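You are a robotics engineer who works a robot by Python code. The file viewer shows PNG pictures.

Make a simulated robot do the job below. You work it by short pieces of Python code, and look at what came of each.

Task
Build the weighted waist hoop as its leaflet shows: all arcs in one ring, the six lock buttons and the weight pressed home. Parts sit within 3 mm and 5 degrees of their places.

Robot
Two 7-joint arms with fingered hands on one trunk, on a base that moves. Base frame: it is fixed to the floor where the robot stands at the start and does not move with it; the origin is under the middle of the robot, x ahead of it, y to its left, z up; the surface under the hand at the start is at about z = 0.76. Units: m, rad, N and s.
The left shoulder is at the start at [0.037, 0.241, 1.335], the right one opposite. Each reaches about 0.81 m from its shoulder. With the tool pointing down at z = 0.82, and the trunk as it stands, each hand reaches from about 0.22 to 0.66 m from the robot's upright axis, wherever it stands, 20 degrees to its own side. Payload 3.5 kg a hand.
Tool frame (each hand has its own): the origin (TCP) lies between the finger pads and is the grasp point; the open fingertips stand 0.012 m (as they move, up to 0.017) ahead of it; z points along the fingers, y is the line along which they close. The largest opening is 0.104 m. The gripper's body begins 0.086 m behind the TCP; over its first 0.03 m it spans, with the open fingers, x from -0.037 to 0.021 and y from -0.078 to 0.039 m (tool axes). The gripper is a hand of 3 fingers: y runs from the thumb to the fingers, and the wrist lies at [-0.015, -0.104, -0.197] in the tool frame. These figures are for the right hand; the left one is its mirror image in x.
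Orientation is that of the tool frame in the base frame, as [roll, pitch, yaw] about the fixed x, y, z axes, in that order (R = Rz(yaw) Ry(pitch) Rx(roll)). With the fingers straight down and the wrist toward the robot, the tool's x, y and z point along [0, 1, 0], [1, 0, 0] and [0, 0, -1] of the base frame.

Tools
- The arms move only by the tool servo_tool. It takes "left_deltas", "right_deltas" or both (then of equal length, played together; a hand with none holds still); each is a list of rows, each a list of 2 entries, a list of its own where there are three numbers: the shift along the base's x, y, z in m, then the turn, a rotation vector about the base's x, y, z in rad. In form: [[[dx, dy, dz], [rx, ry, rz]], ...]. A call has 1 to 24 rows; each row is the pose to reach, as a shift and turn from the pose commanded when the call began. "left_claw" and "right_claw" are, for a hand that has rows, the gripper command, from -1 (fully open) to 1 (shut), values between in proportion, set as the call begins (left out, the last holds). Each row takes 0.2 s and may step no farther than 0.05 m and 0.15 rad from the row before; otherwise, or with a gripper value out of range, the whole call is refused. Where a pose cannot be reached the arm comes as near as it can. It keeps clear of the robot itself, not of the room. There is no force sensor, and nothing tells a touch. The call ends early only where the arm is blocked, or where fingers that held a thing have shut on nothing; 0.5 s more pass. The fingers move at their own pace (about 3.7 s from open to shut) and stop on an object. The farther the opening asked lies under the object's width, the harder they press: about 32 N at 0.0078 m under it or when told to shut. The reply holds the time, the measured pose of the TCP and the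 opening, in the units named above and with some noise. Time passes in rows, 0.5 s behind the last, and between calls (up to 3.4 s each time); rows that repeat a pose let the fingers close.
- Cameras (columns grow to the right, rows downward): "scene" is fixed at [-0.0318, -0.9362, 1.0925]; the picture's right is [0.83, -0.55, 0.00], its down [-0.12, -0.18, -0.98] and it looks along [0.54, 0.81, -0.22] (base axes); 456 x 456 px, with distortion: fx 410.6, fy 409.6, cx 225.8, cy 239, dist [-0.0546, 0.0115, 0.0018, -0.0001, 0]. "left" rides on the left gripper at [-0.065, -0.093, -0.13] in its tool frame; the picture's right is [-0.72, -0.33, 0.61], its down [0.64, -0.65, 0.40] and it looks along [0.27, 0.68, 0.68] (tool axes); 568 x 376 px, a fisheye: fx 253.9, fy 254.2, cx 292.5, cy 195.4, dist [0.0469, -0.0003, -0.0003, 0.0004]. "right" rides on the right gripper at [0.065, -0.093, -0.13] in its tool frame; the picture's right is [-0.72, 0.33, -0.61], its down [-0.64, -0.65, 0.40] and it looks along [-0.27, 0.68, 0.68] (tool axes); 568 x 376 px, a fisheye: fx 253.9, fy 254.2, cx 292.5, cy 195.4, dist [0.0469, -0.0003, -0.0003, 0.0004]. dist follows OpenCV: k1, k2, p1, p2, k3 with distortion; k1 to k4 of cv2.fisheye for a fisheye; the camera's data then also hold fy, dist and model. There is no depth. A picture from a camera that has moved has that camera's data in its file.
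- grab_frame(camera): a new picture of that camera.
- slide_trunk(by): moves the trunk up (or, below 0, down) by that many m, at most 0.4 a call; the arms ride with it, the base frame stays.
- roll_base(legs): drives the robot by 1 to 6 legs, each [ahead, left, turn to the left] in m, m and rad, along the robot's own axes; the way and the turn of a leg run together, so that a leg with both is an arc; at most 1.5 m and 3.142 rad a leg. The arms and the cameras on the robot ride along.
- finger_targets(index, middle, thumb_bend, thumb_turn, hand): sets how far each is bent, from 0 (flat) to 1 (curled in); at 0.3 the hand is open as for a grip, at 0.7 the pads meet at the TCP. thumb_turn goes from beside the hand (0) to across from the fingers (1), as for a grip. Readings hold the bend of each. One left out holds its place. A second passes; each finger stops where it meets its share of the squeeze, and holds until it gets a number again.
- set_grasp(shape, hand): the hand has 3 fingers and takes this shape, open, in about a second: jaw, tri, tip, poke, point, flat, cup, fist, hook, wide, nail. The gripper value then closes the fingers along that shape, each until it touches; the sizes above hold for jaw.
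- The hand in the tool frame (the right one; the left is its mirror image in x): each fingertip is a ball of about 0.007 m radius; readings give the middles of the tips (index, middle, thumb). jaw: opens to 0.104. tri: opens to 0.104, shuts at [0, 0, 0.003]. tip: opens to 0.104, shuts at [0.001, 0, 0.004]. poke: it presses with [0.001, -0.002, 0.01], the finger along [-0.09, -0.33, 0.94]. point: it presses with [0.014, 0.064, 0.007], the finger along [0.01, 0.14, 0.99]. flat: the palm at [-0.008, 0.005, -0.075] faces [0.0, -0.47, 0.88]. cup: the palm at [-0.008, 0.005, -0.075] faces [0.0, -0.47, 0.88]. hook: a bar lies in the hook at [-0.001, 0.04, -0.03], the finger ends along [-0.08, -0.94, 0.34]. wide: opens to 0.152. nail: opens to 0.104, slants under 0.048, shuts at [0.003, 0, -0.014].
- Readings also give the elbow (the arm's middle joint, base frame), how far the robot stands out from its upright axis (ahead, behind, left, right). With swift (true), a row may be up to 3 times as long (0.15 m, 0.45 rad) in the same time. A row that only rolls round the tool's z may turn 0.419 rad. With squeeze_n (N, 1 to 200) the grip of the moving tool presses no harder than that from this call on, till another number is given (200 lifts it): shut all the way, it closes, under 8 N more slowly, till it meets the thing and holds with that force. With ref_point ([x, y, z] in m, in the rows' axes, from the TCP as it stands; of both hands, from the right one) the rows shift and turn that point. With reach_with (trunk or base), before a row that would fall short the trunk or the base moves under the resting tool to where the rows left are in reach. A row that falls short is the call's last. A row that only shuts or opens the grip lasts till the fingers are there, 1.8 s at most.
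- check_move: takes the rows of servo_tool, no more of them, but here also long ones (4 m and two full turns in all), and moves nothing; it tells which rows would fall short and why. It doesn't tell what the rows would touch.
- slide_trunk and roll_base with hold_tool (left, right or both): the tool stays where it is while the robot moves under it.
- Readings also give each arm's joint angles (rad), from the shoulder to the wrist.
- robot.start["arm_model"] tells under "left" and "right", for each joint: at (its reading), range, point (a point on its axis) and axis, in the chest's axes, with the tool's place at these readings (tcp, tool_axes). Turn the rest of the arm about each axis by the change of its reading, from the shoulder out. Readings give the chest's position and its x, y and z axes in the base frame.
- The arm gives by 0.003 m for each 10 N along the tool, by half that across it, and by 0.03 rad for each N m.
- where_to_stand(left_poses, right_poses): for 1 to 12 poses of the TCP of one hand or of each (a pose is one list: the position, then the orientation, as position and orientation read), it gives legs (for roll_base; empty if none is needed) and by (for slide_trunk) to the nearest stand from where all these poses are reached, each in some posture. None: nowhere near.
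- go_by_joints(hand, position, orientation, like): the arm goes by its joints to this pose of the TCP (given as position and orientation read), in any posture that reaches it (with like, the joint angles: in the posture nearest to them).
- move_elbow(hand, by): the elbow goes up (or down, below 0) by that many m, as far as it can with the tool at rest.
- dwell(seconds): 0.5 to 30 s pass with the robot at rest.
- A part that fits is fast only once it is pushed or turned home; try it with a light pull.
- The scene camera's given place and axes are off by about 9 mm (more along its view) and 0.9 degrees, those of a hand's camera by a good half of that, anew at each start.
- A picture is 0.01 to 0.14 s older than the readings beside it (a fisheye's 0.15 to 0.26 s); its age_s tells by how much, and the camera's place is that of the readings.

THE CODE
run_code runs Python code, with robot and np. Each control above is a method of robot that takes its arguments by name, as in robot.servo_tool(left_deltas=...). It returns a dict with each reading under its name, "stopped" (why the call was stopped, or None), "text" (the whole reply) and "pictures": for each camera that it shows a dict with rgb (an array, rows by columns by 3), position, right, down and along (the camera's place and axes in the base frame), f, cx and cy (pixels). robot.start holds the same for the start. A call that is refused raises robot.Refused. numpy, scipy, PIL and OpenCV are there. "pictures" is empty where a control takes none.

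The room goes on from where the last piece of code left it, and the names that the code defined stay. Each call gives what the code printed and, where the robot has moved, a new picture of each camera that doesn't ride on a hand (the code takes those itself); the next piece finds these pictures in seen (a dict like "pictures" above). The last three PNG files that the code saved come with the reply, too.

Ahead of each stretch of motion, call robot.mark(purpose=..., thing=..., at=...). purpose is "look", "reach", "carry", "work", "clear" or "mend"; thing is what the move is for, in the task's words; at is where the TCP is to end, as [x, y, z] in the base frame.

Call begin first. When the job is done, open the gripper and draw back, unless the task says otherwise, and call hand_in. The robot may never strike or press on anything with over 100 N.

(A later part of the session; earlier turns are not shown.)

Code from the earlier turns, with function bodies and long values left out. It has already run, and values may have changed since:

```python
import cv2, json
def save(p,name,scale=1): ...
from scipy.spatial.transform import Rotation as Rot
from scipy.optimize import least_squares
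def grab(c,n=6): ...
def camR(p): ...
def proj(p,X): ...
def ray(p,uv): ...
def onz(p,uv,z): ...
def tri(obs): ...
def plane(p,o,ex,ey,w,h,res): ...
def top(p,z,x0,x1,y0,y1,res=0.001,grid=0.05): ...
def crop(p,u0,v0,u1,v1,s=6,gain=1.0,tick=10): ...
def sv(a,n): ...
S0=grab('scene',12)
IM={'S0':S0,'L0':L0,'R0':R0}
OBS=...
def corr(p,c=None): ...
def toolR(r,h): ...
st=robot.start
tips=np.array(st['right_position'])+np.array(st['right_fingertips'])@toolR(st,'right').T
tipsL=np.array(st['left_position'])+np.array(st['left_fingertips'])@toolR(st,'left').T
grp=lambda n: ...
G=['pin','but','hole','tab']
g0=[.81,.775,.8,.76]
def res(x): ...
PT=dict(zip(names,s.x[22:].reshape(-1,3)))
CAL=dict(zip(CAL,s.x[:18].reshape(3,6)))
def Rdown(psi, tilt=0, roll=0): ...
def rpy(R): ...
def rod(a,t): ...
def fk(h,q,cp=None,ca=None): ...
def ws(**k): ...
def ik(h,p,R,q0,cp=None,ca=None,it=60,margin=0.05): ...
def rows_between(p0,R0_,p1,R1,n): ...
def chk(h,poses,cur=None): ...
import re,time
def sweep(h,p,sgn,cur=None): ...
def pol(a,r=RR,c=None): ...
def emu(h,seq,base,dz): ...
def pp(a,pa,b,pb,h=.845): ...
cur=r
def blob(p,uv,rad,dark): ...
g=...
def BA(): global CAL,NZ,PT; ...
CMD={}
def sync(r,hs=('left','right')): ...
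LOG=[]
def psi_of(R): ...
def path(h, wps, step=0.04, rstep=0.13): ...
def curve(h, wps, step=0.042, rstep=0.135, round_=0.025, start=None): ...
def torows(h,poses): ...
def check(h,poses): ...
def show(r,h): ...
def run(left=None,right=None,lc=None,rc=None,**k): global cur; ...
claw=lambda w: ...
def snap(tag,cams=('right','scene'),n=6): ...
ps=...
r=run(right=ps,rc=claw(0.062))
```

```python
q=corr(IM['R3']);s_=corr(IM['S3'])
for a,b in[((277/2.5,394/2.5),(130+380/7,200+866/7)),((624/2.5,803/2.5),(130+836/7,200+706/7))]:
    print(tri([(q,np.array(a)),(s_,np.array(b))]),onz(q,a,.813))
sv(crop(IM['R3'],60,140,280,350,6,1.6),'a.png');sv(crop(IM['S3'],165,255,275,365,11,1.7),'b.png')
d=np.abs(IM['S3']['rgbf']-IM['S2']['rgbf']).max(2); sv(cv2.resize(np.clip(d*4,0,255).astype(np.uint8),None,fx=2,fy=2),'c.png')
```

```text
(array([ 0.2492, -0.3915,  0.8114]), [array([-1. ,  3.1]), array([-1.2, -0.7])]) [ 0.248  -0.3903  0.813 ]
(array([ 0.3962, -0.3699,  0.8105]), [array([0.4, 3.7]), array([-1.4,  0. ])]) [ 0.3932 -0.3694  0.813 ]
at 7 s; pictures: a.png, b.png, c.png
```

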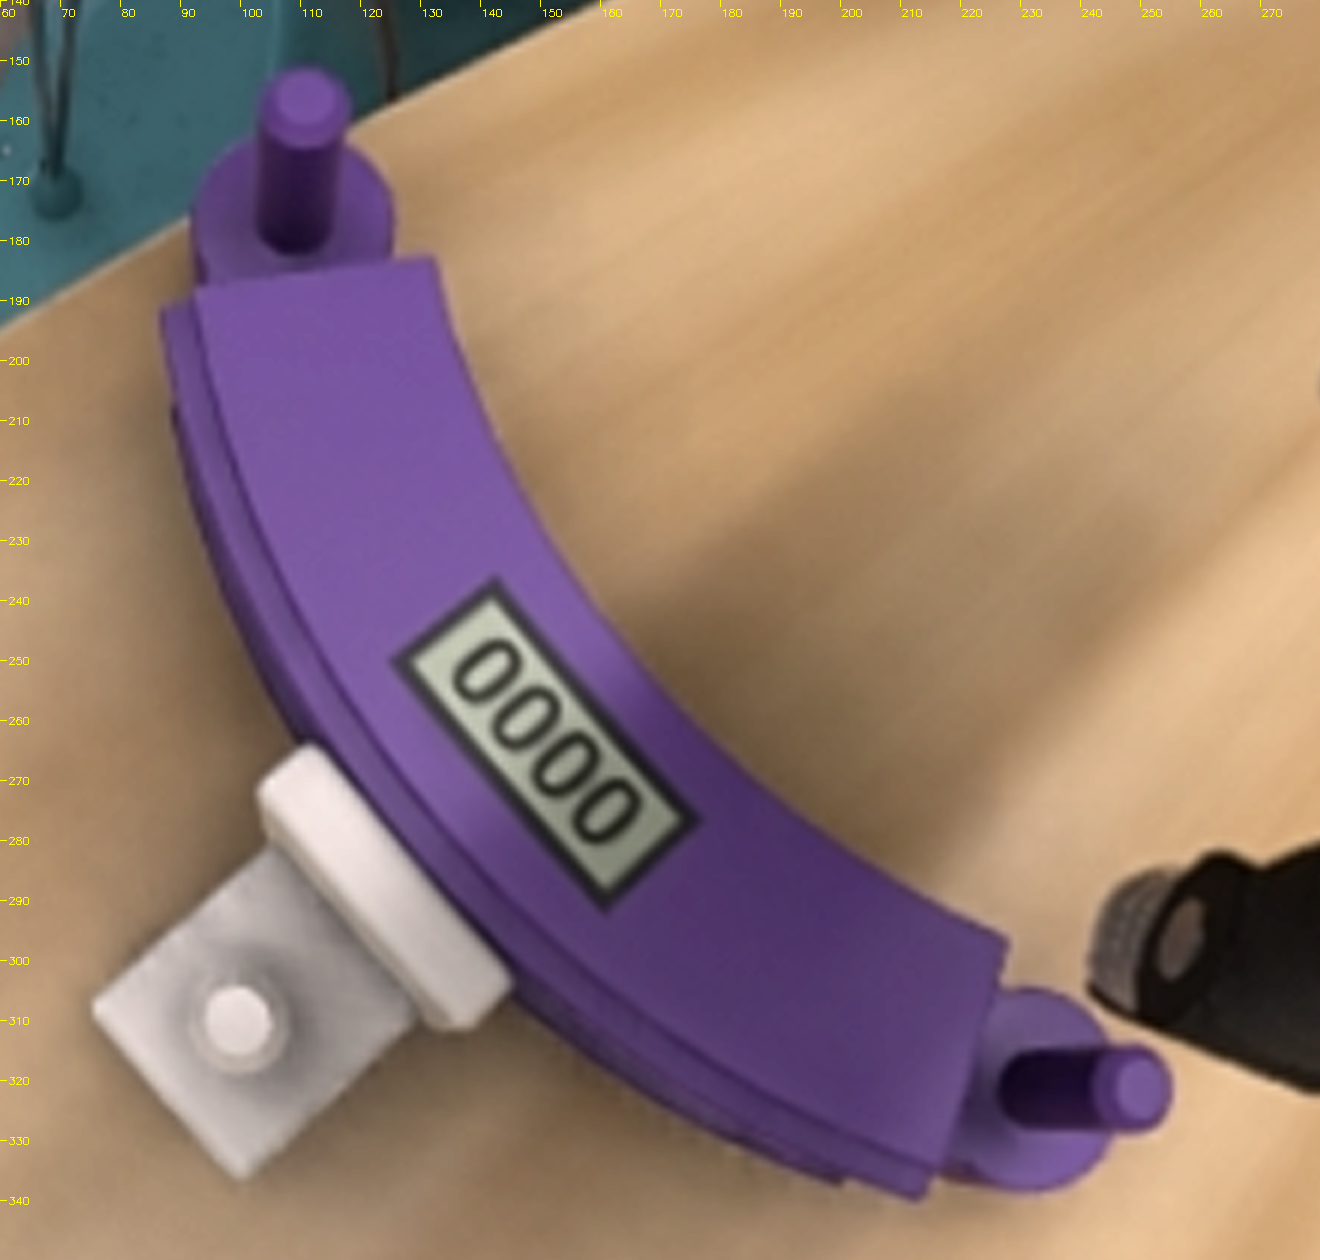

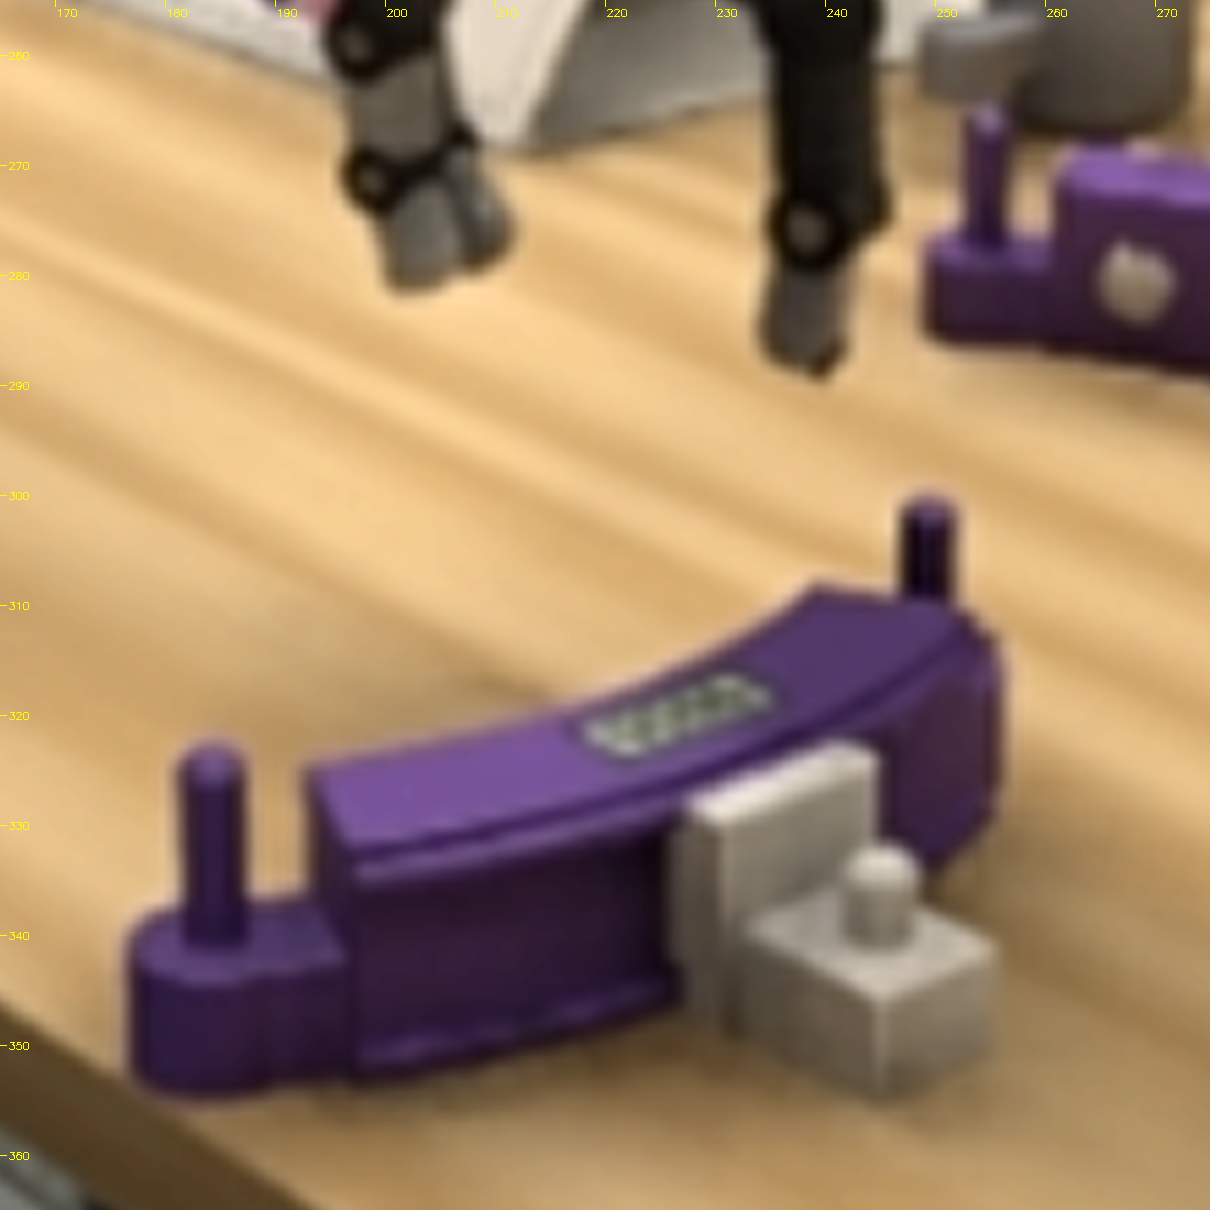

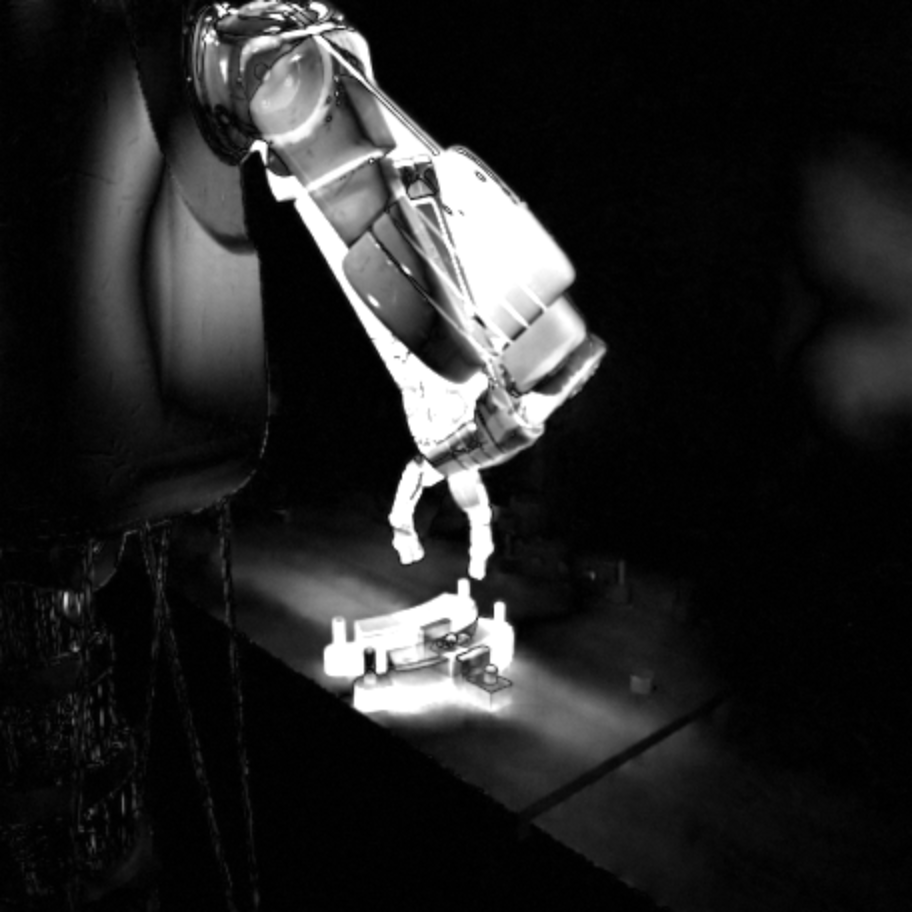

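```python
D=dict(R=.148,wi=.013,wo=.013,H=.036,a=.056,lo=.004,lt1=.033,lt0=.030,lb1=.003,rl=.013,hl=.018,rp=.0045,hp=.045,ch=.0015,rh=.0055,rb=.010,hb=.012,
       rx=.190,rs=.013,rz=.018,rpz=.028,rpr=.0045, wr=.0235,wh=.044,wH=.058,wr2=.012,wd=.045,sr=.011,s0=.018,s1=.032)
class Mesh:
    def __init__(s): s.V=[];s.T=[];s.E=[];s.n=0
    def prism(s,B,z0,z1,Tp=None,strip=False,tag='',noedge=(),inv=False,top=True,bot=True,topo=True):
        B=np.asarray(B);Tp=B if Tp is None else np.asarray(Tp);N=len(B);o=s.n
        s.V.append(np.c_[B,np.full(N,z0)]);s.V.append(np.c_[Tp,np.full(N,z1)]);s.n+=2*N
        if not topo: return
        for i in range(N):
            j=(i+1)%N
            if not inv: s.T+=[(o+i,o+j,o+N+j),(o+i,o+N+j,o+N+i)]
            if i not in noedge:
                if bot: s.E.append((o+i,o+j,None,tag+'_b'))
                if top: s.E.append((o+N+i,o+N+j,None,tag+'_t'))
            if not inv: s.E.append((o+i,o+N+i,(o+(i-1)%N,o+j),tag+'_v'))
        if inv: return
        for oo in(o,o+N):
            if strip:
                for i in range(N//2-1): s.T+=[(oo+i,oo+i+1,oo+N-1-i),(oo+i+1,oo+N-2-i,oo+N-1-i)]
            else:
                for i in range(1,N-1): s.T.append((oo,oo+i,oo+i+1))
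def circ(c,r,n=24):
    t=np.arange(n)*2*np.pi/n; return np.asarray(c)+r*np.c_[np.cos(t),np.sin(t)]
def sect(r0,r1,a,R,n=14):
    t=np.linspace(-a,a,n);u=np.c_[np.cos(t),np.sin(t)]; return np.vstack([r1*u,r0*u[::-1]])-[R,0]
def build(kind,D,topo=True):
    m=Mesh();R=D['R'];k=dict(topo=topo)
    if kind in('purple','counter','pink'):
        a=D['a']/R
        m.prism(sect(R-D['wi'],R+D['wo'],a,R),0,D['H'],strip=True,tag='body',noedge=(13,27) if kind=='pink' else (),**k)
        m.prism(sect(R+D['wo']-.001,R+D['wo']+D['lo'],a,R),D['lt0'],D['lt1'],strip=True,tag='lip',**k)
        m.prism(sect(R+D['wo']-.001,R+D['wo']+D['lo'],a,R),0,D['lb1'],strip=True,tag='lipb',**k)
        for sg in(-1,1):
            t=sg*np.pi/6;u=np.array([np.cos(t),np.sin(t)]);c=R*u-[R,0];tn=sg*np.array([-u[1],u[0]])
            th=np.linspace(0,np.pi,15);t2=sg*(a-.003);u2=np.array([np.cos(t2),np.sin(t2)])
            L=np.vstack([c+D['rl']*(np.outer(np.cos(th),u)+np.outer(np.sin(th),tn)),(R-D['rl']+.0005)*u2-[R,0],(R+D['rl']-.0005)*u2-[R,0]])
            if kind=='pink':
                m.prism(L,D['hl'],D['H'],tag='lug%d'%sg,noedge=(14,15,16),**k); m.prism(circ(c,D['rh']),D['hl'],D['H'],inv=True,bot=False,tag='hole%d'%sg,**k)
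            else:
                m.prism(L,0,D['hl'],tag='lug%d'%sg,noedge=(14,15,16),**k)
                m.prism(circ(c,D['rp']),D['hl'],D['hp']-D['ch'],tag='pin%d'%sg,**k)
                m.prism(circ(c,D['rp']),D['hp']-D['ch'],D['hp'],circ(c,D['rp']-D['ch']),bot=False,tag='tip%d'%sg,**k)
        if kind=='counter':
            c=np.array([D['rx']-R,0]);s=D['rs']
            m.prism(c+np.array([[-s,-s],[s,-s],[s,s],[-s,s]]),0,D['rz'],tag='run',noedge=(3,),**k)
            m.prism([[.017,-.016],[c[0]-s,-.016],[c[0]-s,.016],[.017,.016]],0,.034,tag='x',**k)
            m.prism(circ(c,D['rpr']),D['rz'],D['rpz']-D['ch'],tag='rpin',**k)
            m.prism(circ(c,D['rpr']),D['rpz']-D['ch'],D['rpz'],circ(c,D['rpr']-D['ch']),bot=False,tag='rtip',**k)
    elif kind=='button': m.prism(circ((0,0),D['rb'],32),0,D['hb'],tag='but',**k)
    elif kind=='weight':
        m.prism(circ((0,0),D['wr'],40),0,D['wh'],tag='w',**k); m.prism(circ((0,0),D['wr'],40),D['wh'],D['wH'],circ((0,0),D['wr2'],40),bot=False,tag='wtop',**k)
        m.prism(circ((-D['wd'],0),D['sr'],32),D['s0'],D['s1'],tag='sock',**k)
        m.prism([[-D['wd'],-.005],[0,-.005],[0,.005],[-D['wd'],.005]],D['s1']-.009,D['s1']+.0005,tag='x',**k)
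    m.V=np.vstack(m.V);m.T=np.array(m.T);return m
def poseRt(o): return Rot.from_euler('xyz',o[3:]).as_matrix(),np.asarray(o[:3])
def visible(C,X,tris,eps=0.0004):
    v0=tris[:,0];e1=tris[:,1]-v0;e2=tris[:,2]-v0;s=C-v0
    Dn=X-C;L=np.linalg.norm(Dn,axis=1);Dn=Dn/L[:,None]
    n=np.cross(e2,e1);qq=np.cross(s,e1);det=Dn@n.T;det[np.abs(det)<1e-15]=1e-15
    u=(Dn@np.cross(e2,s).T)/det;v=(Dn@qq.T)/det;t=(e2*qq).sum(1)/det
    return ~((u>=0)&(v>=0)&(u+v<=1)&(t>0)&(t<L[:,None]-eps)).any(1)
def samples(q,kind,o,occ=(),sp=2.0):
    m=build(kind,D);Rm,t=poseRt(o);V=m.V@Rm.T+t;C=q['position'];U=proj(q,V);out=[]
    for i,j,nb,tag in m.E:
        if tag[0]=='x': continue
        if nb:
            e=V[j]-V[i];n1=np.cross(V[i]-V[nb[0]],e);n2=np.cross(V[nb[1]]-V[i],e);n1/=np.linalg.norm(n1)+1e-15;n2/=np.linalg.norm(n2)+1e-15
            if n1@n2>.8 and (n1@(C-V[i]))*(n2@(C-V[i]))>0: continue
            if n1@n2<=.8 and tag[:3]=='lug': continue
        L=np.linalg.norm(U[j]-U[i]);n=max(1,int(round(L/sp)))
        if L>300: continue
        for k in range(n): out.append((i,j,(k+.5)/n,min(1,L/n/sp),tag))
    I=np.array([a[0] for a in out]);J=np.array([a[1] for a in out]);T=np.array([a[2] for a in out]);W=np.array([a[3] for a in out]);tags=np.array([a[4] for a in out])
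    X=V[I]+(V[J]-V[I])*T[:,None];tr=[V[m.T]]
    for k2,o2 in occ:
        m2=build(k2,D);R2,t2=poseRt(o2);tr.append((m2.V@R2.T+t2)[m2.T])
    uv=proj(q,X);e=V[J]-V[I];e/=np.linalg.norm(e,axis=1)[:,None]+1e-12;tn=proj(q,X+1e-4*e)-uv;tn/=np.linalg.norm(tn,axis=1)[:,None]+1e-12
    Hh,Ww=q['rgb'].shape[:2]
    ok=(uv[:,0]>3)&(uv[:,0]<Ww-4)&(uv[:,1]>3)&(uv[:,1]<Hh-4)&((X-C)@q['along']>0)
    if q['model']=='fisheye': ok&=np.hypot(uv[:,0]-q['cx'],uv[:,1]-q['cy'])<294
    ok[ok]=visible(C,X[ok],np.vstack(tr))
    S=dict(I=I,J=J,T=T,W=W,tag=tags,uv=uv,n=np.c_[-tn[:,1],tn[:,0]]);S={k:v[ok] for k,v in S.items()}
    if ok.any():
        far=[~visible(C,C+3*ray(q,S['uv']+sg*0.35*S['n']),tr[0]) for sg in(1,-1)]
        S['sil']=far[1].astype(int)-far[0].astype(int)   # +1: outside lies along +n
    else: S['sil']=np.zeros(0,int)
    return S
def iscol(c,kind):
    r,g,b=c[...,0],c[...,1],c[...,2]
    if kind in('purple','counter'): return (b>g*1.18+2)&(r>g*1.05)
    if kind=='pink': return (r>g*1.35+3)&(b>g*0.9)
    return np.ones(r.shape,bool)
def iswood(c):
    r,g,b=c[...,0],c[...,1],c[...,2]; return (r>g*1.1)&(g>b*1.12)&(r>45)
def measure(q,kind,o,rng=3,occ=(),mask=None,tags=None):
    S=samples(q,kind,o,occ);n=S['n'];uv=S['uv']
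    if len(uv)==0: return None
    tn=np.c_[n[:,1],-n[:,0]];s=np.arange(-rng-2.5,rng+2.501,.25)
    pr=0
    for k in(-.7,0,.7):
        Pp=(uv[:,None]+s[None,:,None]*n[:,None]+k*tn[:,None]).astype(np.float32)
        pr=pr+cv2.remap(q['rgbf'].astype(np.float32),Pp[...,0],Pp[...,1],cv2.INTER_CUBIC)/3
    from scipy.ndimage import gaussian_filter1d as gf
    dp=gf(pr,1.6,axis=1,order=1,mode='nearest')*4;g=np.linalg.norm(dp,axis=2);ar=np.arange(len(uv))
    pk=(g>=np.roll(g,1,1))&(g>=np.roll(g,-1,1))&(np.abs(s)<=rng)
    ca,cb=np.roll(pr,-8,1),np.roll(pr,8,1)
    grey=np.array([t[0]=='r' for t in S['tag']])[:,None]|(kind in('button','weight'))
    sil=S['sil'][:,None]
    good=np.where(sil>0,(iscol(cb,kind)|grey)&(iswood(ca)|(grey&(iscol(ca,'pink')|iscol(ca,'purple')))),np.where(sil<0,(iscol(ca,kind)|grey)&(iswood(cb)|(grey&(iscol(cb,'pink')|iscol(cb,'purple')))),grey|((iscol(ca,kind)|iscol(cb,kind))&~iswood(ca)&~iswood(cb))))
    sc=np.where(pk&good,g*np.exp(-.5*(s/(rng*.7))**2),0);k=sc.argmax(1).clip(1,len(s)-2)
    g0_,g1,g2=g[ar,k-1],g[ar,k],g[ar,k+1];off=s[k]+.25*np.clip(.5*(g0_-g2)/(g0_-2*g1+g2-1e-9),-1,1)
    ok=(sc[ar,k]>0)&(g1>6)
    # skip inner edges with a close parallel neighbour
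    dd=uv[None]-uv[:,None];dn=np.abs((dd*n[:,None]).sum(2));dt=np.abs((dd*tn[:,None]).sum(2))
    nb=((dn<2.5)&(dt<1.3)&(np.abs(n@n.T)>.8)&(S['tag'][None]!=S['tag'][:,None])).any(1)
    ok&=~(nb&(S['sil']==0))
    S['W']=np.sqrt(S['W'])*np.clip(g1/25,0.3,1)*np.where(nb,.6,1)
    S['m']=uv+off[:,None]*n;S['pol']=np.sign(dp[ar,k]@np.array([.3,.59,.11]))
    if mask is not None: ok&=~mask[S['m'][:,1].round().astype(int).clip(0,mask.shape[0]-1),S['m'][:,0].round().astype(int).clip(0,mask.shape[1]-1)]
    if tags: ok&=np.array([bool(re.match(tags,t)) for t in S['tag']])
    return {k_:v[ok] for k_,v in S.items()}
def eres(q,V,o,S,bias=0):
    Rm,t=poseRt(o);X=(V[S['I']]+(V[S['J']]-V[S['I']])*S['T'][:,None])@Rm.T+t
    return (((proj(q,X)-S['m'])*S['n']).sum(1)+bias*S['pol'])*S['W']
def overlay(q,objs,box,s=6,gain=1.5,meas=None):
    im=crop(q,*box,s,gain)
    for i,(kind,o) in enumerate(objs):
        S=samples(q,kind,o,[b for j,b in enumerate(objs) if j!=i],sp=1.0)
        for u in S['uv']: cv2.circle(im,(int(round((u[0]-box[0])*s)),int(round((u[1]-box[1])*s))),1,(0,255,0),-1)
    for S in meas or []:
        for u in S['m']: cv2.circle(im,(int(round((u[0]-box[0])*s)),int(round((u[1]-box[1])*s))),1,(255,0,0),-1)
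    return im
def arcpose(p1,p2,out,z):
    p1=np.array(p1[:2]);p2=np.array(p2[:2]);d=p2-p1;n=np.array([d[1],-d[0]])/np.linalg.norm(d)
    if n@[np.cos(np.radians(out)),np.sin(np.radians(out))]<0:n=-n
    return np.r_[(p1+p2)/2+n*D['R']*(1-np.cos(np.pi/6)),z,0,0,np.arctan2(n[1],n[0])]
def pins(o,z=None):
    Rm,t=poseRt(o);R=D['R'];return np.array([[R*np.cos(np.pi/6)-R,s*R/2,D['hp'] if z is None else z] for s in(-1,1)])@Rm.T+t
ZT=.7675
OB={'A':('purple',arcpose(PT['A1'],PT['A2'],16,ZT)),'B':('purple',arcpose(PT['B1'],PT['B2'],90,ZT)),'C0':('counter',arcpose(PT['C1'],PT['C2'],-82,ZT)),
    'C':('counter',arcpose((.247,-.3903),(.3935,-.3694),-82,ZT)),'P1':('pink',arcpose(PT['h1a'],PT['h1b'],15,ZT)),'P2':('pink',arcpose(PT['h2a'],PT['h2b'],5,ZT))}
for k in range(1,7): OB['b%d'%k]=('button',np.r_[PT['b%d'%k][:2],ZT,0,0,0])
def Q(i): return corr(IM[i],CAL[IM[i]['cam']]+NZ.get(i,0))
sv(overlay(Q('R3'),[OB['C']],(60,140,280,350),6,meas=[measure(Q('R3'),*OB['C'])]),'a.png')
sv(overlay(Q('S0'),[OB[k] for k in['C0','A','B','b1']],(150,250,410,360),6),'b.png')
sv(overlay(Q('L2'),[OB[k] for k in['P1','P2','b4']],(270,170,430,300),8),'c.png')
```

```text
at 7 s; pictures: a.png, b.png, c.png
```

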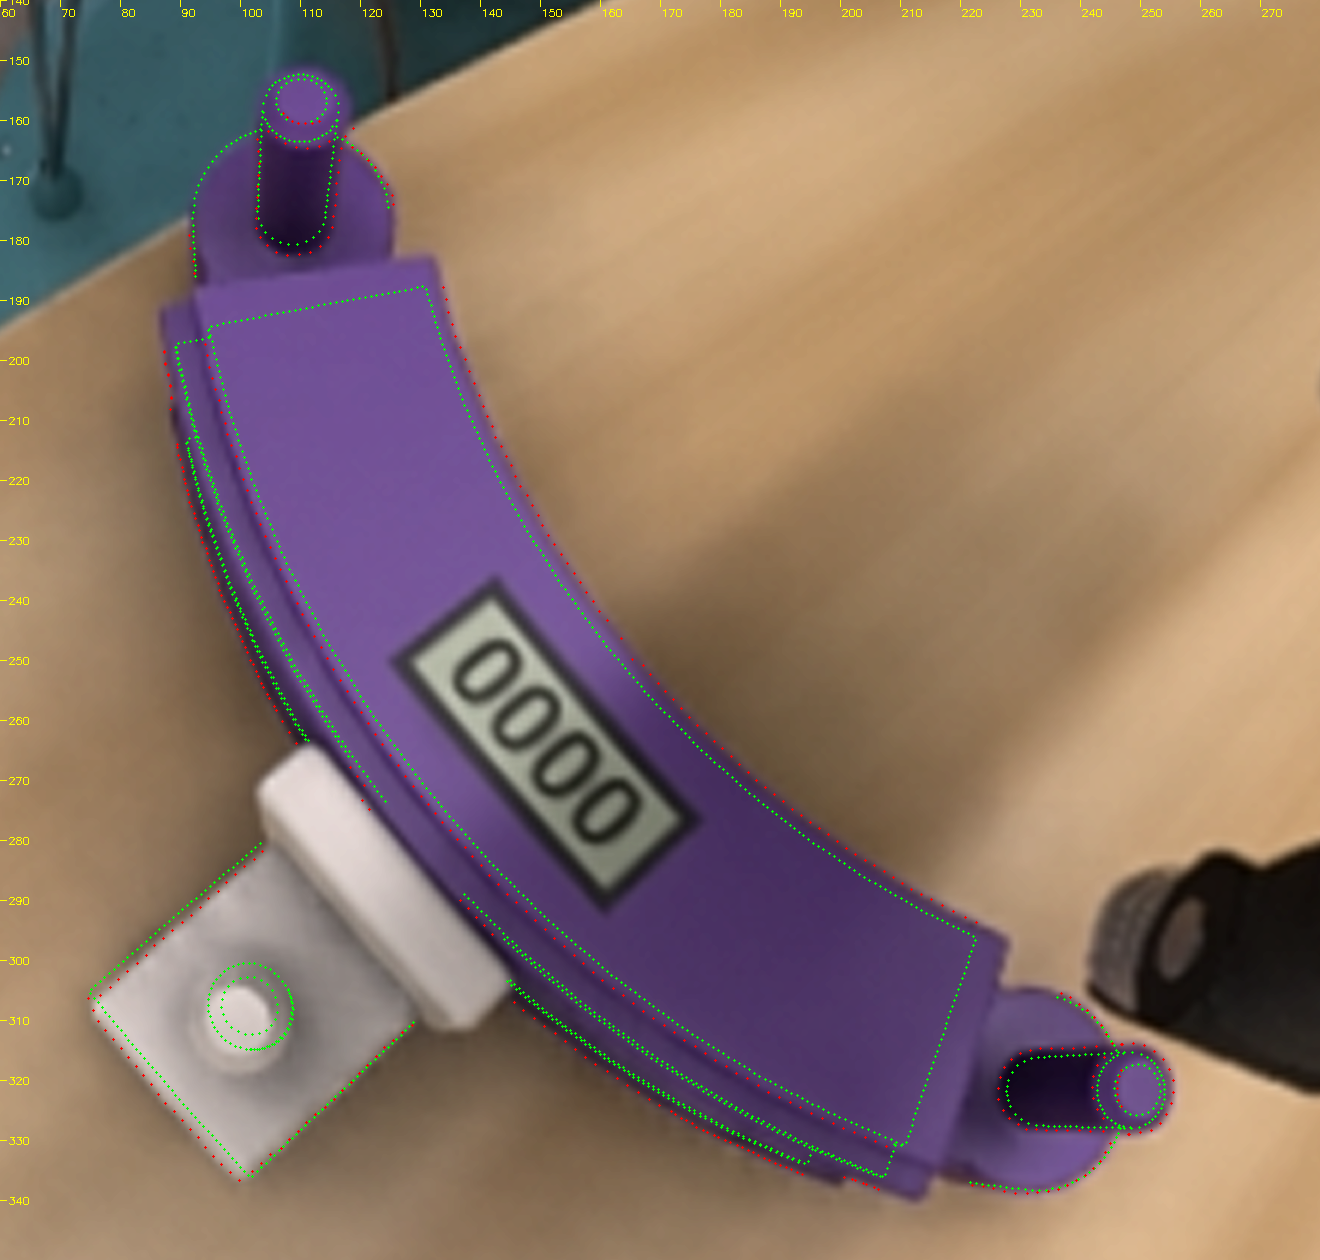

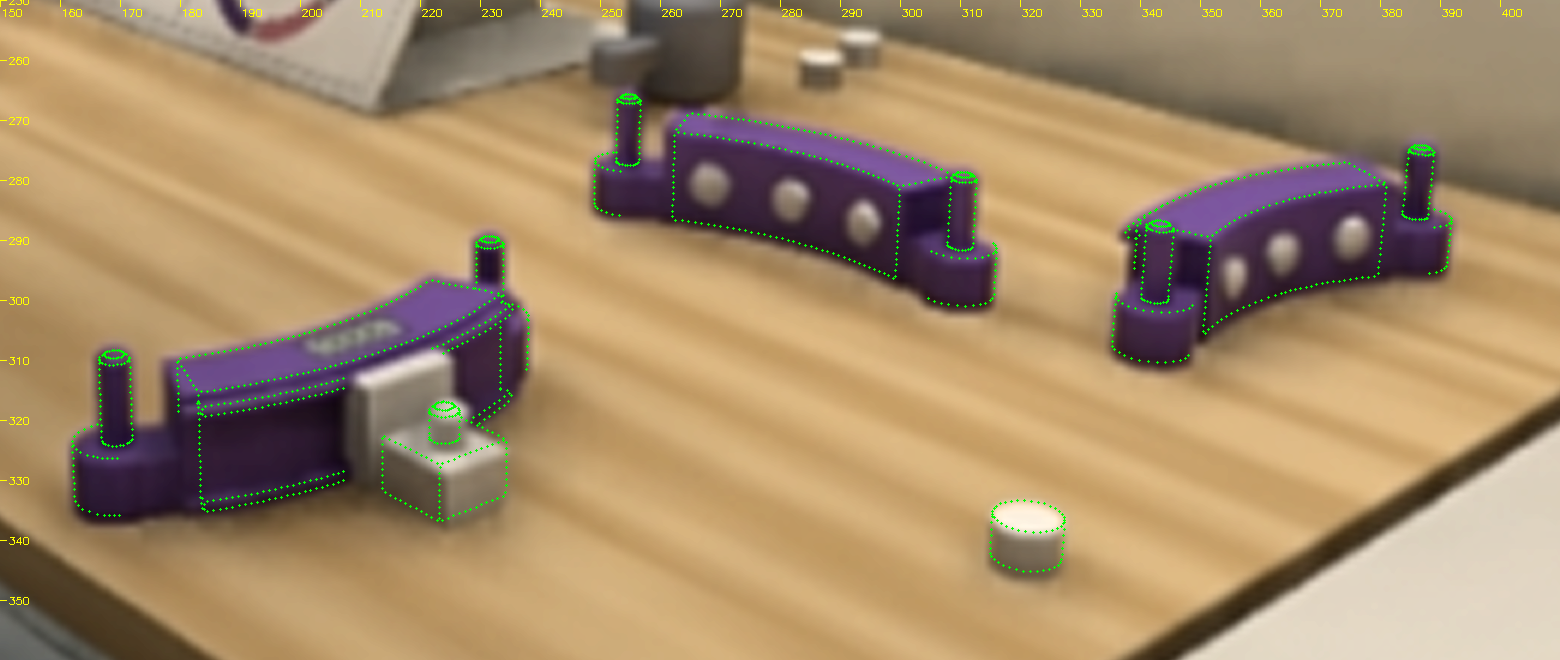

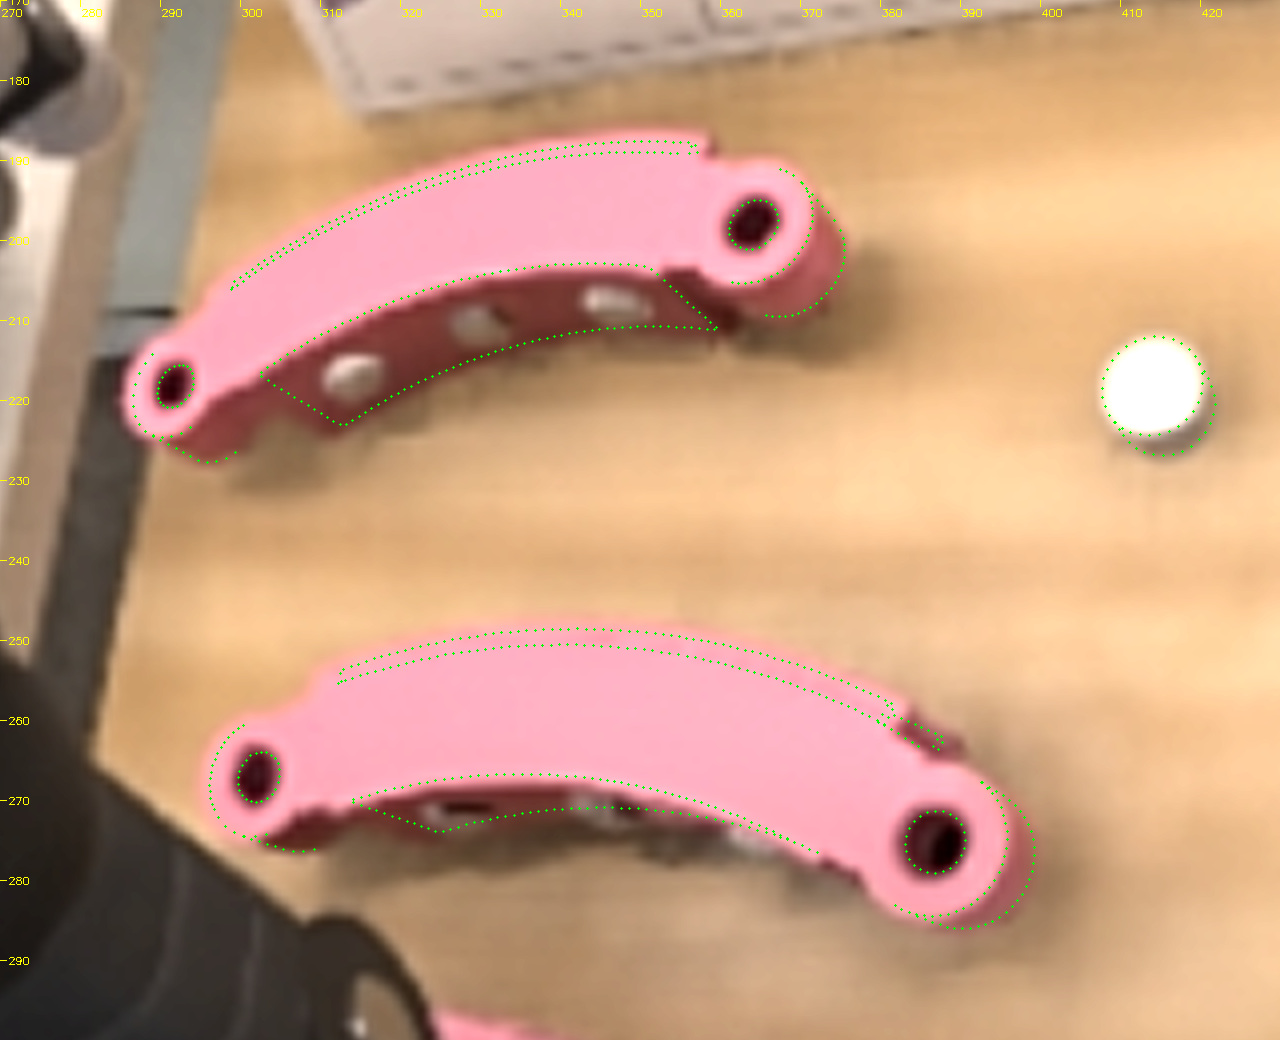

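```python
D.update(wi=.014,wo=.014,a=.0585,rp=.005,rpr=.005,rx=.191,hp=.046,ch=.002,rs=.0125)
BIAS={c:0. for c in CAL}; PP=np.zeros(2)
def corr(p,c=None,pp=None):
    if c is None: c=CAL[p['cam']]
    if pp is None: pp=PP
    q=dict(p); Rm=camR(p)
    q['position']=p['position']+c[:3]@Rm
    q['right'],q['down'],q['along']=Rot.from_rotvec(c[3:6]).as_matrix().T@Rm
    q['cx']=p['cx']+pp[0];q['cy']=p['cy']+pp[1]
    return q
VIS={'S0':['A','B','C0','P1','P2','b1','b2','b3','b4','b5'],'L0':['A','B','P1','b3','b4'],'R0':['A','B','C0','b1','b2','b3','b4'],'R2':['P1','P2','b4','b5','A'],'L2':['P1','P2','b4','b5','b6','b3'],
     'R1':['P1','P2','b4','b5'],'L1':['P1','P2','b4','b5'],'R3':['C','A','b5','b6','P2'],'S3':['C']}
PTS={i:{n:v for n,v in OBS[i].items() if n[0]=='l'} for i in OBS}
TIPOBS=[]   # (image, hand, finger, uv, sigma)
FREE6=set(); MASK={}
def tipsof(i,h):
    r=IM[i]['read'] if 't' in IM[i]['read'] else st
    return np.array(r[h+'_position'])+np.array(r[h+'_fingertips'])@toolR(r,h).T
def GBA(dims=(),rngs=(3,2,1.5),sig=0.7,verbose=True):
    global ZT,PP
    for rng in rngs:
        M={}
        for i in VIS:
            for n in VIS[i]:
                near=[OB[k] for k in VIS[i] if k!=n and np.linalg.norm(OB[k][1][:3]-OB[n][1][:3])<.3]
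                S=measure(Q(i),*OB[n],rng=rng,occ=near,mask=MASK.get(i))
                if S is not None and len(S['I'])>3: M[i,n]=S
        X={};pri={}
        for c in CAL: X['cal',c]=CAL[c].copy();pri['cal',c]=(0,(1 if c=='scene' else .55)*np.r_[.005,.005,.008,.01,.01,.01]);X['bias',c]=np.array([BIAS[c]]);pri['bias',c]=(0,.3)
        X['pp',0]=PP.copy();pri['pp',0]=(-.25,.4)
        X['zt',0]=np.array([ZT])
        for i in VIS:
            if i[0]!='S': X['nz',i]=NZ.get(i,np.zeros(6)).copy();pri['nz',i]=(0,np.r_[[.0006]*3,[.001]*3])
        for d in dims: X['D',d]=np.array([D[d]]);pri['D',d]=(D[d],.002)
        for n in {n for i,n in M}:
            X['ob',n]=OB[n][1].copy() if n in FREE6 else OB[n][1][[0,1,5]];pri['ob',n]=(X['ob',n].copy(),.1)
        for n in {n for i in PTS for n in PTS[i]}: X['pt',n]=PT[n].copy();pri['pt',n]=(PT[n].copy(),.1)
        def cam(i): return corr(IM[i],X['cal',IM[i]['cam']]+X.get(('nz',i),0),X['pp',0])
        def op(n):
            v=X['ob',n];return v if len(v)==6 else np.r_[v[:2],X['zt',0],0,0,v[2]]
        cache={}
        def verts(kind):
            key=(kind,)+tuple(X['D',d][0] for d in dims)
            if key not in cache: cache[key]=build(kind,{**D,**{d:X['D',d][0] for d in dims}},False).V
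            return cache[key]
        ck=lambda i:[('cal',IM[i]['cam']),('pp',0)]+([('nz',i)] if ('nz',i) in X else [])
        B=[]
        for (i,n),S in M.items():
            B.append((lambda i=i,n=n,S=S: eres(cam(i),verts(OB[n][0]),op(n),S,X['bias',IM[i]['cam']][0])/sig,ck(i)+[('bias',IM[i]['cam']),('ob',n),('zt',0)]+[('D',d) for d in dims],.35/sig,(i,n)))
        for i in PTS:
            for n,uv in PTS[i].items(): B.append((lambda i=i,n=n,uv=uv:(proj(cam(i),X['pt',n])-uv)/.4,ck(i)+[('pt',n)],2,None))
        for i,h,f,uv,sg in TIPOBS: B.append((lambda i=i,h=h,f=f,uv=uv,sg=sg:(proj(cam(i),tipsof(i,h)[f])-uv)/sg,ck(i),2,None))
        for k,(m_,s_) in pri.items(): B.append((lambda k=k,m_=m_,s_=s_:(X[k]-m_)/s_,[k],1e9,None))
        idx={};n_=0
        for k in X: idx[k]=np.arange(n_,n_+len(X[k]));n_+=len(X[k])
        for it in range(4):
            Hs=np.zeros((n_,n_));gv=np.zeros(n_)
            for f,ks,c,_ in B:
                r0=f();cols=[]
                for k in ks:
                    for j in range(len(X[k])):
                        o=X[k][j];X[k][j]=o+1e-6;cols.append((f()-r0)/1e-6);X[k][j]=o
                J=np.array(cols).T;c2=c*(3 if (it==0 and rng>2) else 1);w=1/(1+(r0/c2)**2);ii=np.concatenate([idx[k] for k in ks])
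                Hs[np.ix_(ii,ii)]+=J.T@(J*w[:,None]);gv[ii]+=J.T@(w*r0)
            dx=-np.linalg.solve(Hs,gv)
            for k in X: X[k]+=dx[idx[k]]
        sd=np.sqrt(np.diag(np.linalg.inv(Hs)))
        ZT=X['zt',0][0];PP=X['pp',0]
        for (t,n),v in X.items():
            if t=='cal':CAL[n]=v
            elif t=='bias':BIAS[n]=v[0]
            elif t=='nz':NZ[n]=v
            elif t=='D':D[n]=float(v[0])
            elif t=='ob':OB[n]=(OB[n][0],op(n))
            elif t=='pt':PT[n]=v
    if verbose:
        print('ZT %.4f +-%.4f'%(ZT,sd[idx['zt',0]][0]),'pp',PP,{c:round(float(b),2) for c,b in BIAS.items()})
        for c in CAL: print(c,CAL[c]*1e3,sd[idx['cal',c]]*1e3)
        print({d:round(D[d]*1e3,2) for d in dims})
        print({b[3]:(len(b[0]()),round(float(np.median(np.abs(b[0]()))*sig),2)) for b in B if b[3]})
        print({i:np.round(v*1e3,1).tolist() for i,v in NZ.items()})
def po(*ns):
    for n in ns: o=OB[n][1];print(n,np.round(o[:3],4),np.round(np.degrees(o[3:]),2))
t0=time.time()
DIMS=['R','wi','wo','H','a','lo','lt1','lb1','rl','hl','rp','hp','ch','rh','rb','hb','rx','rs','rz','rpz']
GBA(DIMS,(4,3,2,1.5));print(time.time()-t0);po(*OB)
def dots(im,uv,box,s,col=(255,0,0),rad=3):
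    for u in np.reshape(uv,(-1,2)): cv2.circle(im,(int(round((u[0]-box[0])*s)),int(round((u[1]-box[1])*s))),int(rad),col,1)
    return im
def drawtips(im,i,h,box,s):
    q=Q(i)
    for t in tipsof(i,h):
        dots(im,proj(q,t),box,s,(255,0,0),.007/np.linalg.norm(t-q['position'])*q['f']*s);dots(im,proj(q,t),box,s,rad=1)
    return im
bx=(60,140,340,350);sv(drawtips(overlay(Q('R3'),[OB['C']],bx,5),'R3','right',bx,5),'a.png')
bx=(165,255,325,365);sv(drawtips(overlay(Q('S3'),[OB['C'],OB['A']],bx,9),'S3','right',bx,9),'b.png')
```

```text
ZT 0.7610 +-0.0023 pp [-0.6501 -0.3486] {'scene': -0.1, 'left': -0.01, 'right': 0.0}
scene [ -1.409    0.2973 -16.5159 -10.7894   3.6242  -2.7008] [2.0401 2.2304 2.1644 1.1471 2.3668 0.8281]
left [  4.2698  -0.0013  -1.5937  -3.1802   1.5501 -14.9804] [1.5313 1.2682 1.6829 2.347  2.0146 1.8198]
right [ 4.3232 -0.3726  3.5296 -4.5423  2.3508  5.9702] [1.4221 1.0647 1.5671 1.9425 1.7504 1.6772]
{'R': 149.19, 'wi': 14.8, 'wo': 14.37, 'H': 38.99, 'a': 61.29, 'lo': 4.47, 'lt1': 35.11, 'lb1': 2.33, 'rl': 13.79, 'hl': 19.69, 'rp': 5.24, 'hp': 49.14, 'ch': 1.62, 'rh': 5.99, 'rb': 10.04, 'hb': 14.03, 'rx': 193.98, 'rs': 12.77, 'rz': 18.23, 'rpz': 31.48}
{('S0', 'A'): (162, 0.08), ('S0', 'B'): (152, 0.1), ('S0', 'C0'): (247, 0.12), ('S0', 'P1'): (45, 0.07), ('S0', 'P2'): (50, 0.1), ('S0', 'b1'): (56, 0.1), ('S0', 'b2'): (52, 0.06), ('S0', 'b3'): (41, 0.11), ('S0', 'b4'): (51, 0.08), ('S0', 'b5'): (52, 0.07), ('L0', 'A'): (183, 0.06), ('L0', 'B'): (175, 0.09), ('L0', 'P1'): (88, 0.09), ('L0', 'b3'): (50, 0.07), ('L0', 'b4'): (38, 0.08), ('R0', 'A'): (204, 0.11), ('R0', 'B'): (110, 0.15), ('R0', 'C0'): (137, 0.1), ('R0', 'b1'): (50, 0.06), ('R0', 'b2'): (44, 0.07), ('R0', 'b3'): (51, 0.04), ('R0', 'b4'): (48, 0.12), ('R2', 'P1'): (149, 0.1), ('R2', 'P2'):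 (190, 0.15), ('R2', 'b4'): (50, 0.06), ('R2', 'b5'): (34, 0.17), ('R2', 'A'): (86, 0.09), ('L2', 'P1'): (150, 0.11), ('L2', 'P2'): (168, 0.12), ('L2', 'b4'): (44, 0.06), ('L2', 'b5'): (40, 0.09), ('L2', 'b6'): (39, 0.07), ('L2', 'b3'): (51, 0.06), ('R1', 'P1'): (144, 0.11), ('R1', 'P2'): (176, 0.14), ('R1', 'b4'): (45, 0.07), ('R1', 'b5'): (42, 0.12), ('L1', 'P1'): (125, 0.08), ('L1', 'P2'): (156, 0.09), ('L1', 'b4'): (37, 0.08), ('L1', 'b5'): (42, 0.1), ('R3', 'C'): (618, 0.1), ('R3', 'A'): (148, 0.14), ('R3', 'b5'): (54, 0.1), ('R3', 'b6'): (54, 0.1), ('R3', 'P2'): (79, 0.13), ('S3', 'C'): (91, 0.51)}
{'L0': [-0.4, 0.3, 0.2, 0.1, -0.4, 0.4], 'R0': [0.2, -0.1, 0.1, 0.1, 0.3, 0.4], 'R2': [-0.4, -0.4, -0.6, 0.1, -1.1, 0.2], 'L2': [0.0, -0.3, 0.4, 0.4, -0.3, -0.4], 'R1': [0.6, 0.3, -0.4, -0.1, 0.2, 0.2], 'L1': [0.6, 0.0, -0.6, -0.6, 0.7, -0.5], 'R3': [-0.1, 0.1, 0.9, -0.2, 0.7, -0.5]}
9.39136004447937
A [ 0.581 -0.274  0.761] [ 0.    0.   16.39]
B [ 0.6759 -0.4052  0.761 ] [ 0.    0.   90.79]
C0 [ 0.3297 -0.3417  0.761 ] [  0.     0.   -82.36]
C [ 0.3249 -0.398   0.761 ] [  0.     0.   -81.98]
P1 [0.4197 0.302  0.761 ] [ 0.    0.   17.37]
P2 [0.3192 0.2384 0.761 ] [0.   0.   5.37]
b1 [ 0.4512 -0.5091  0.761 ] [ 0.    0.   -0.62]
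b2 [ 0.725  -0.1188  0.761 ] [0.   0.   0.02]
b3 [ 0.7657 -0.1018  0.761 ] [0.   0.   0.63]
b4 [0.401  0.1436 0.761 ] [0.   0.   0.85]
b5 [0.2443 0.0261 0.761 ] [ 0.    0.   -0.02]
b6 [0.1992 0.1326 0.761 ] [0.   0.   0.21]
at 7 s; pictures: a.png, b.png
```

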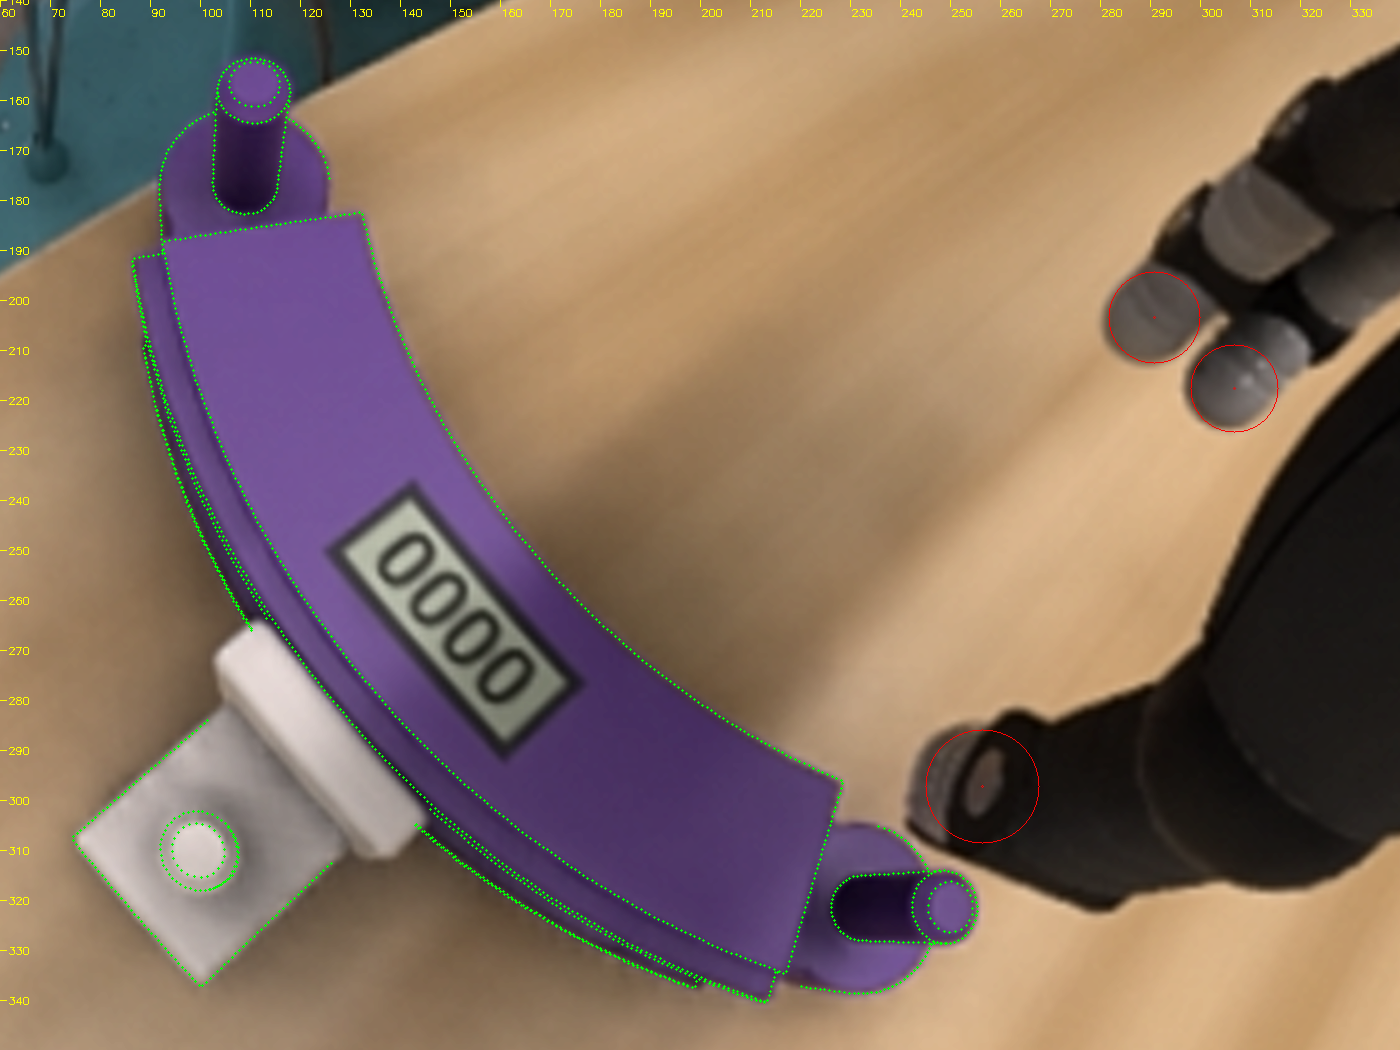

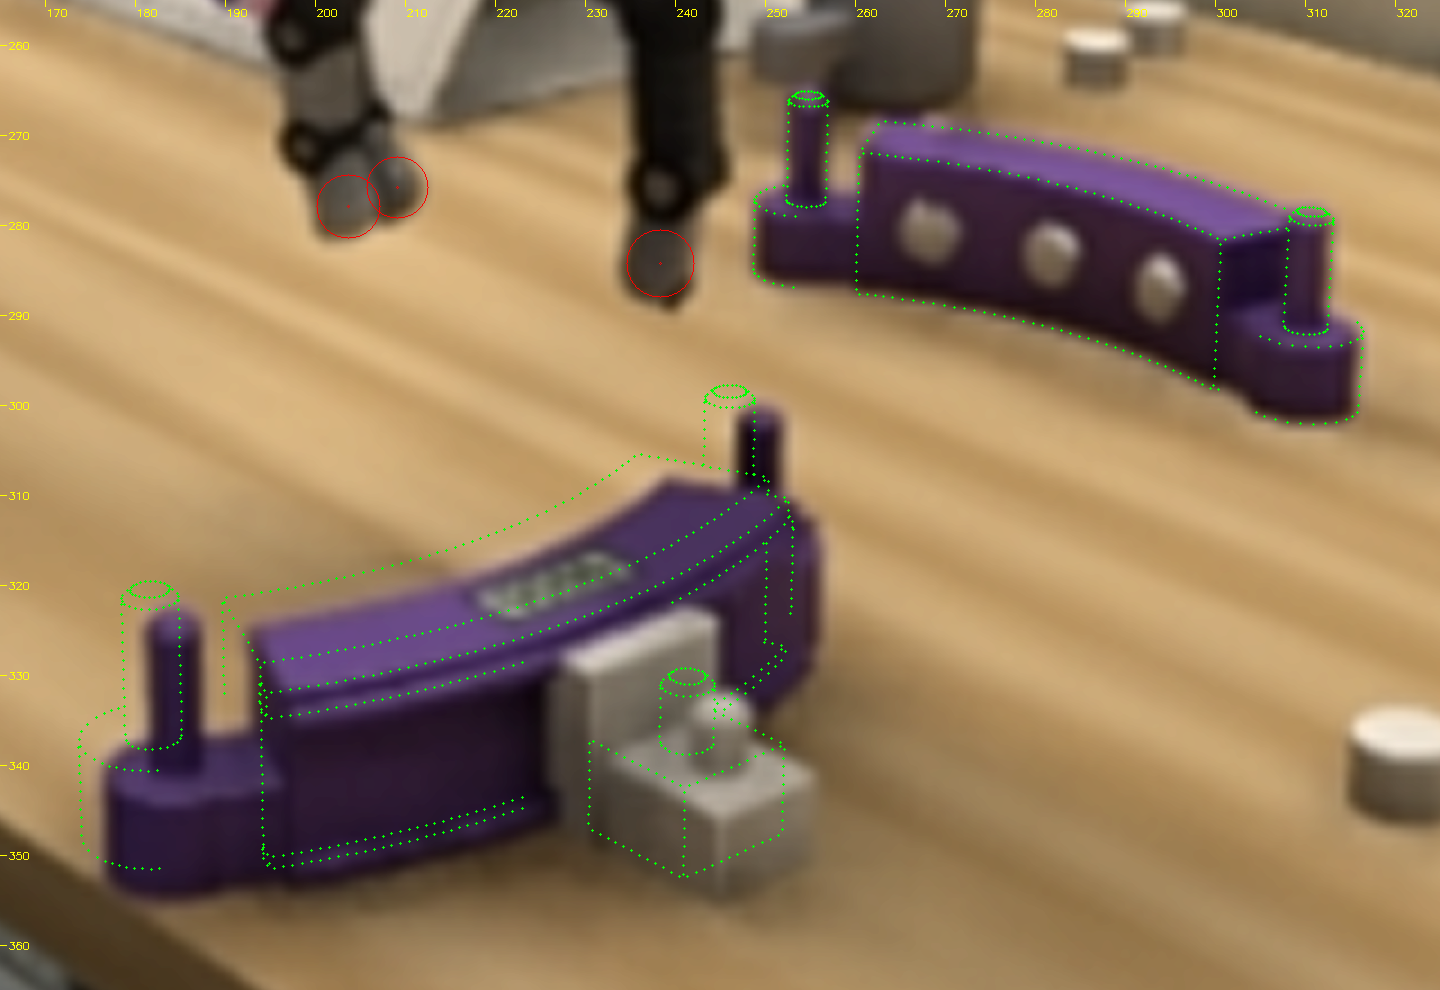

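```python
def fit1(items,kind,o,free=(0,1,5),rngs=(8,5,3,2,1.5),occ=(),tags=None,prior=None):
    o=np.array(o,float);V=build(kind,D,False).V;free=list(free);o0=o.copy()
    qs=[Q(i) for i in items]
    for rng in rngs:
        for rep in range(2):
            Ms=[measure(q,kind,o,rng=rng,occ=occ,mask=MASK.get(i),tags=tags) for q,i in zip(qs,items)]
            def f(x):
                oo=o.copy();oo[free]=x
                return np.concatenate([eres(q,V,oo,S,BIAS[q['cam']]) for q,S in zip(qs,Ms) if S is not None and len(S['I'])]+[(x-o[free])*10])
            s=least_squares(f,o[free],loss='cauchy',f_scale=rng/4,x_scale=1e-3);o[free]=s.x
    print('  fit',kind,[(i,len(S['I']),round(float(np.median(np.abs(eres(q,V,o,S)))),2)) for i,q,S in zip(items,qs,Ms) if S is not None and len(S['I'])],np.round(o[:3],4),np.round(np.degrees(o[3:]),2))
    return o
snap('4')
OB['C3']=OB['C'];VIS['R3']=['C3','A','b5','b6','P2'];del VIS['S3']
o=OB['C'][1]+[0,-.01,0,0,0,0]
o=fit1(['S3'],'counter',o);o=fit1(['S4'],'counter',o);o2=fit1(['R4'],'counter',o)
OB['C']=('counter',o2)
bx=(0,100,340,376);sv(drawtips(overlay(Q('R4'),[OB['C']],bx,4),'R4','right',bx,4),'a.png')
bx=(165,255,335,385);sv(drawtips(overlay(Q('S4'),[OB['C'],OB['A'],OB['b1']],bx,8),'S4','right',bx,8),'b.png')
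```

```text
fit counter [('S3', 264, 0.13)] [ 0.3231 -0.4105  0.761 ] [  0.   0. -82.]
  fit counter [('S4', 266, 0.13)] [ 0.3231 -0.4105  0.761 ] [  0.     0.   -81.99]
  fit counter [('R4', 590, 0.13)] [ 0.3248 -0.3985  0.761 ] [  0.     0.   -81.98]
at 7 s; pictures: a.png, b.png
```

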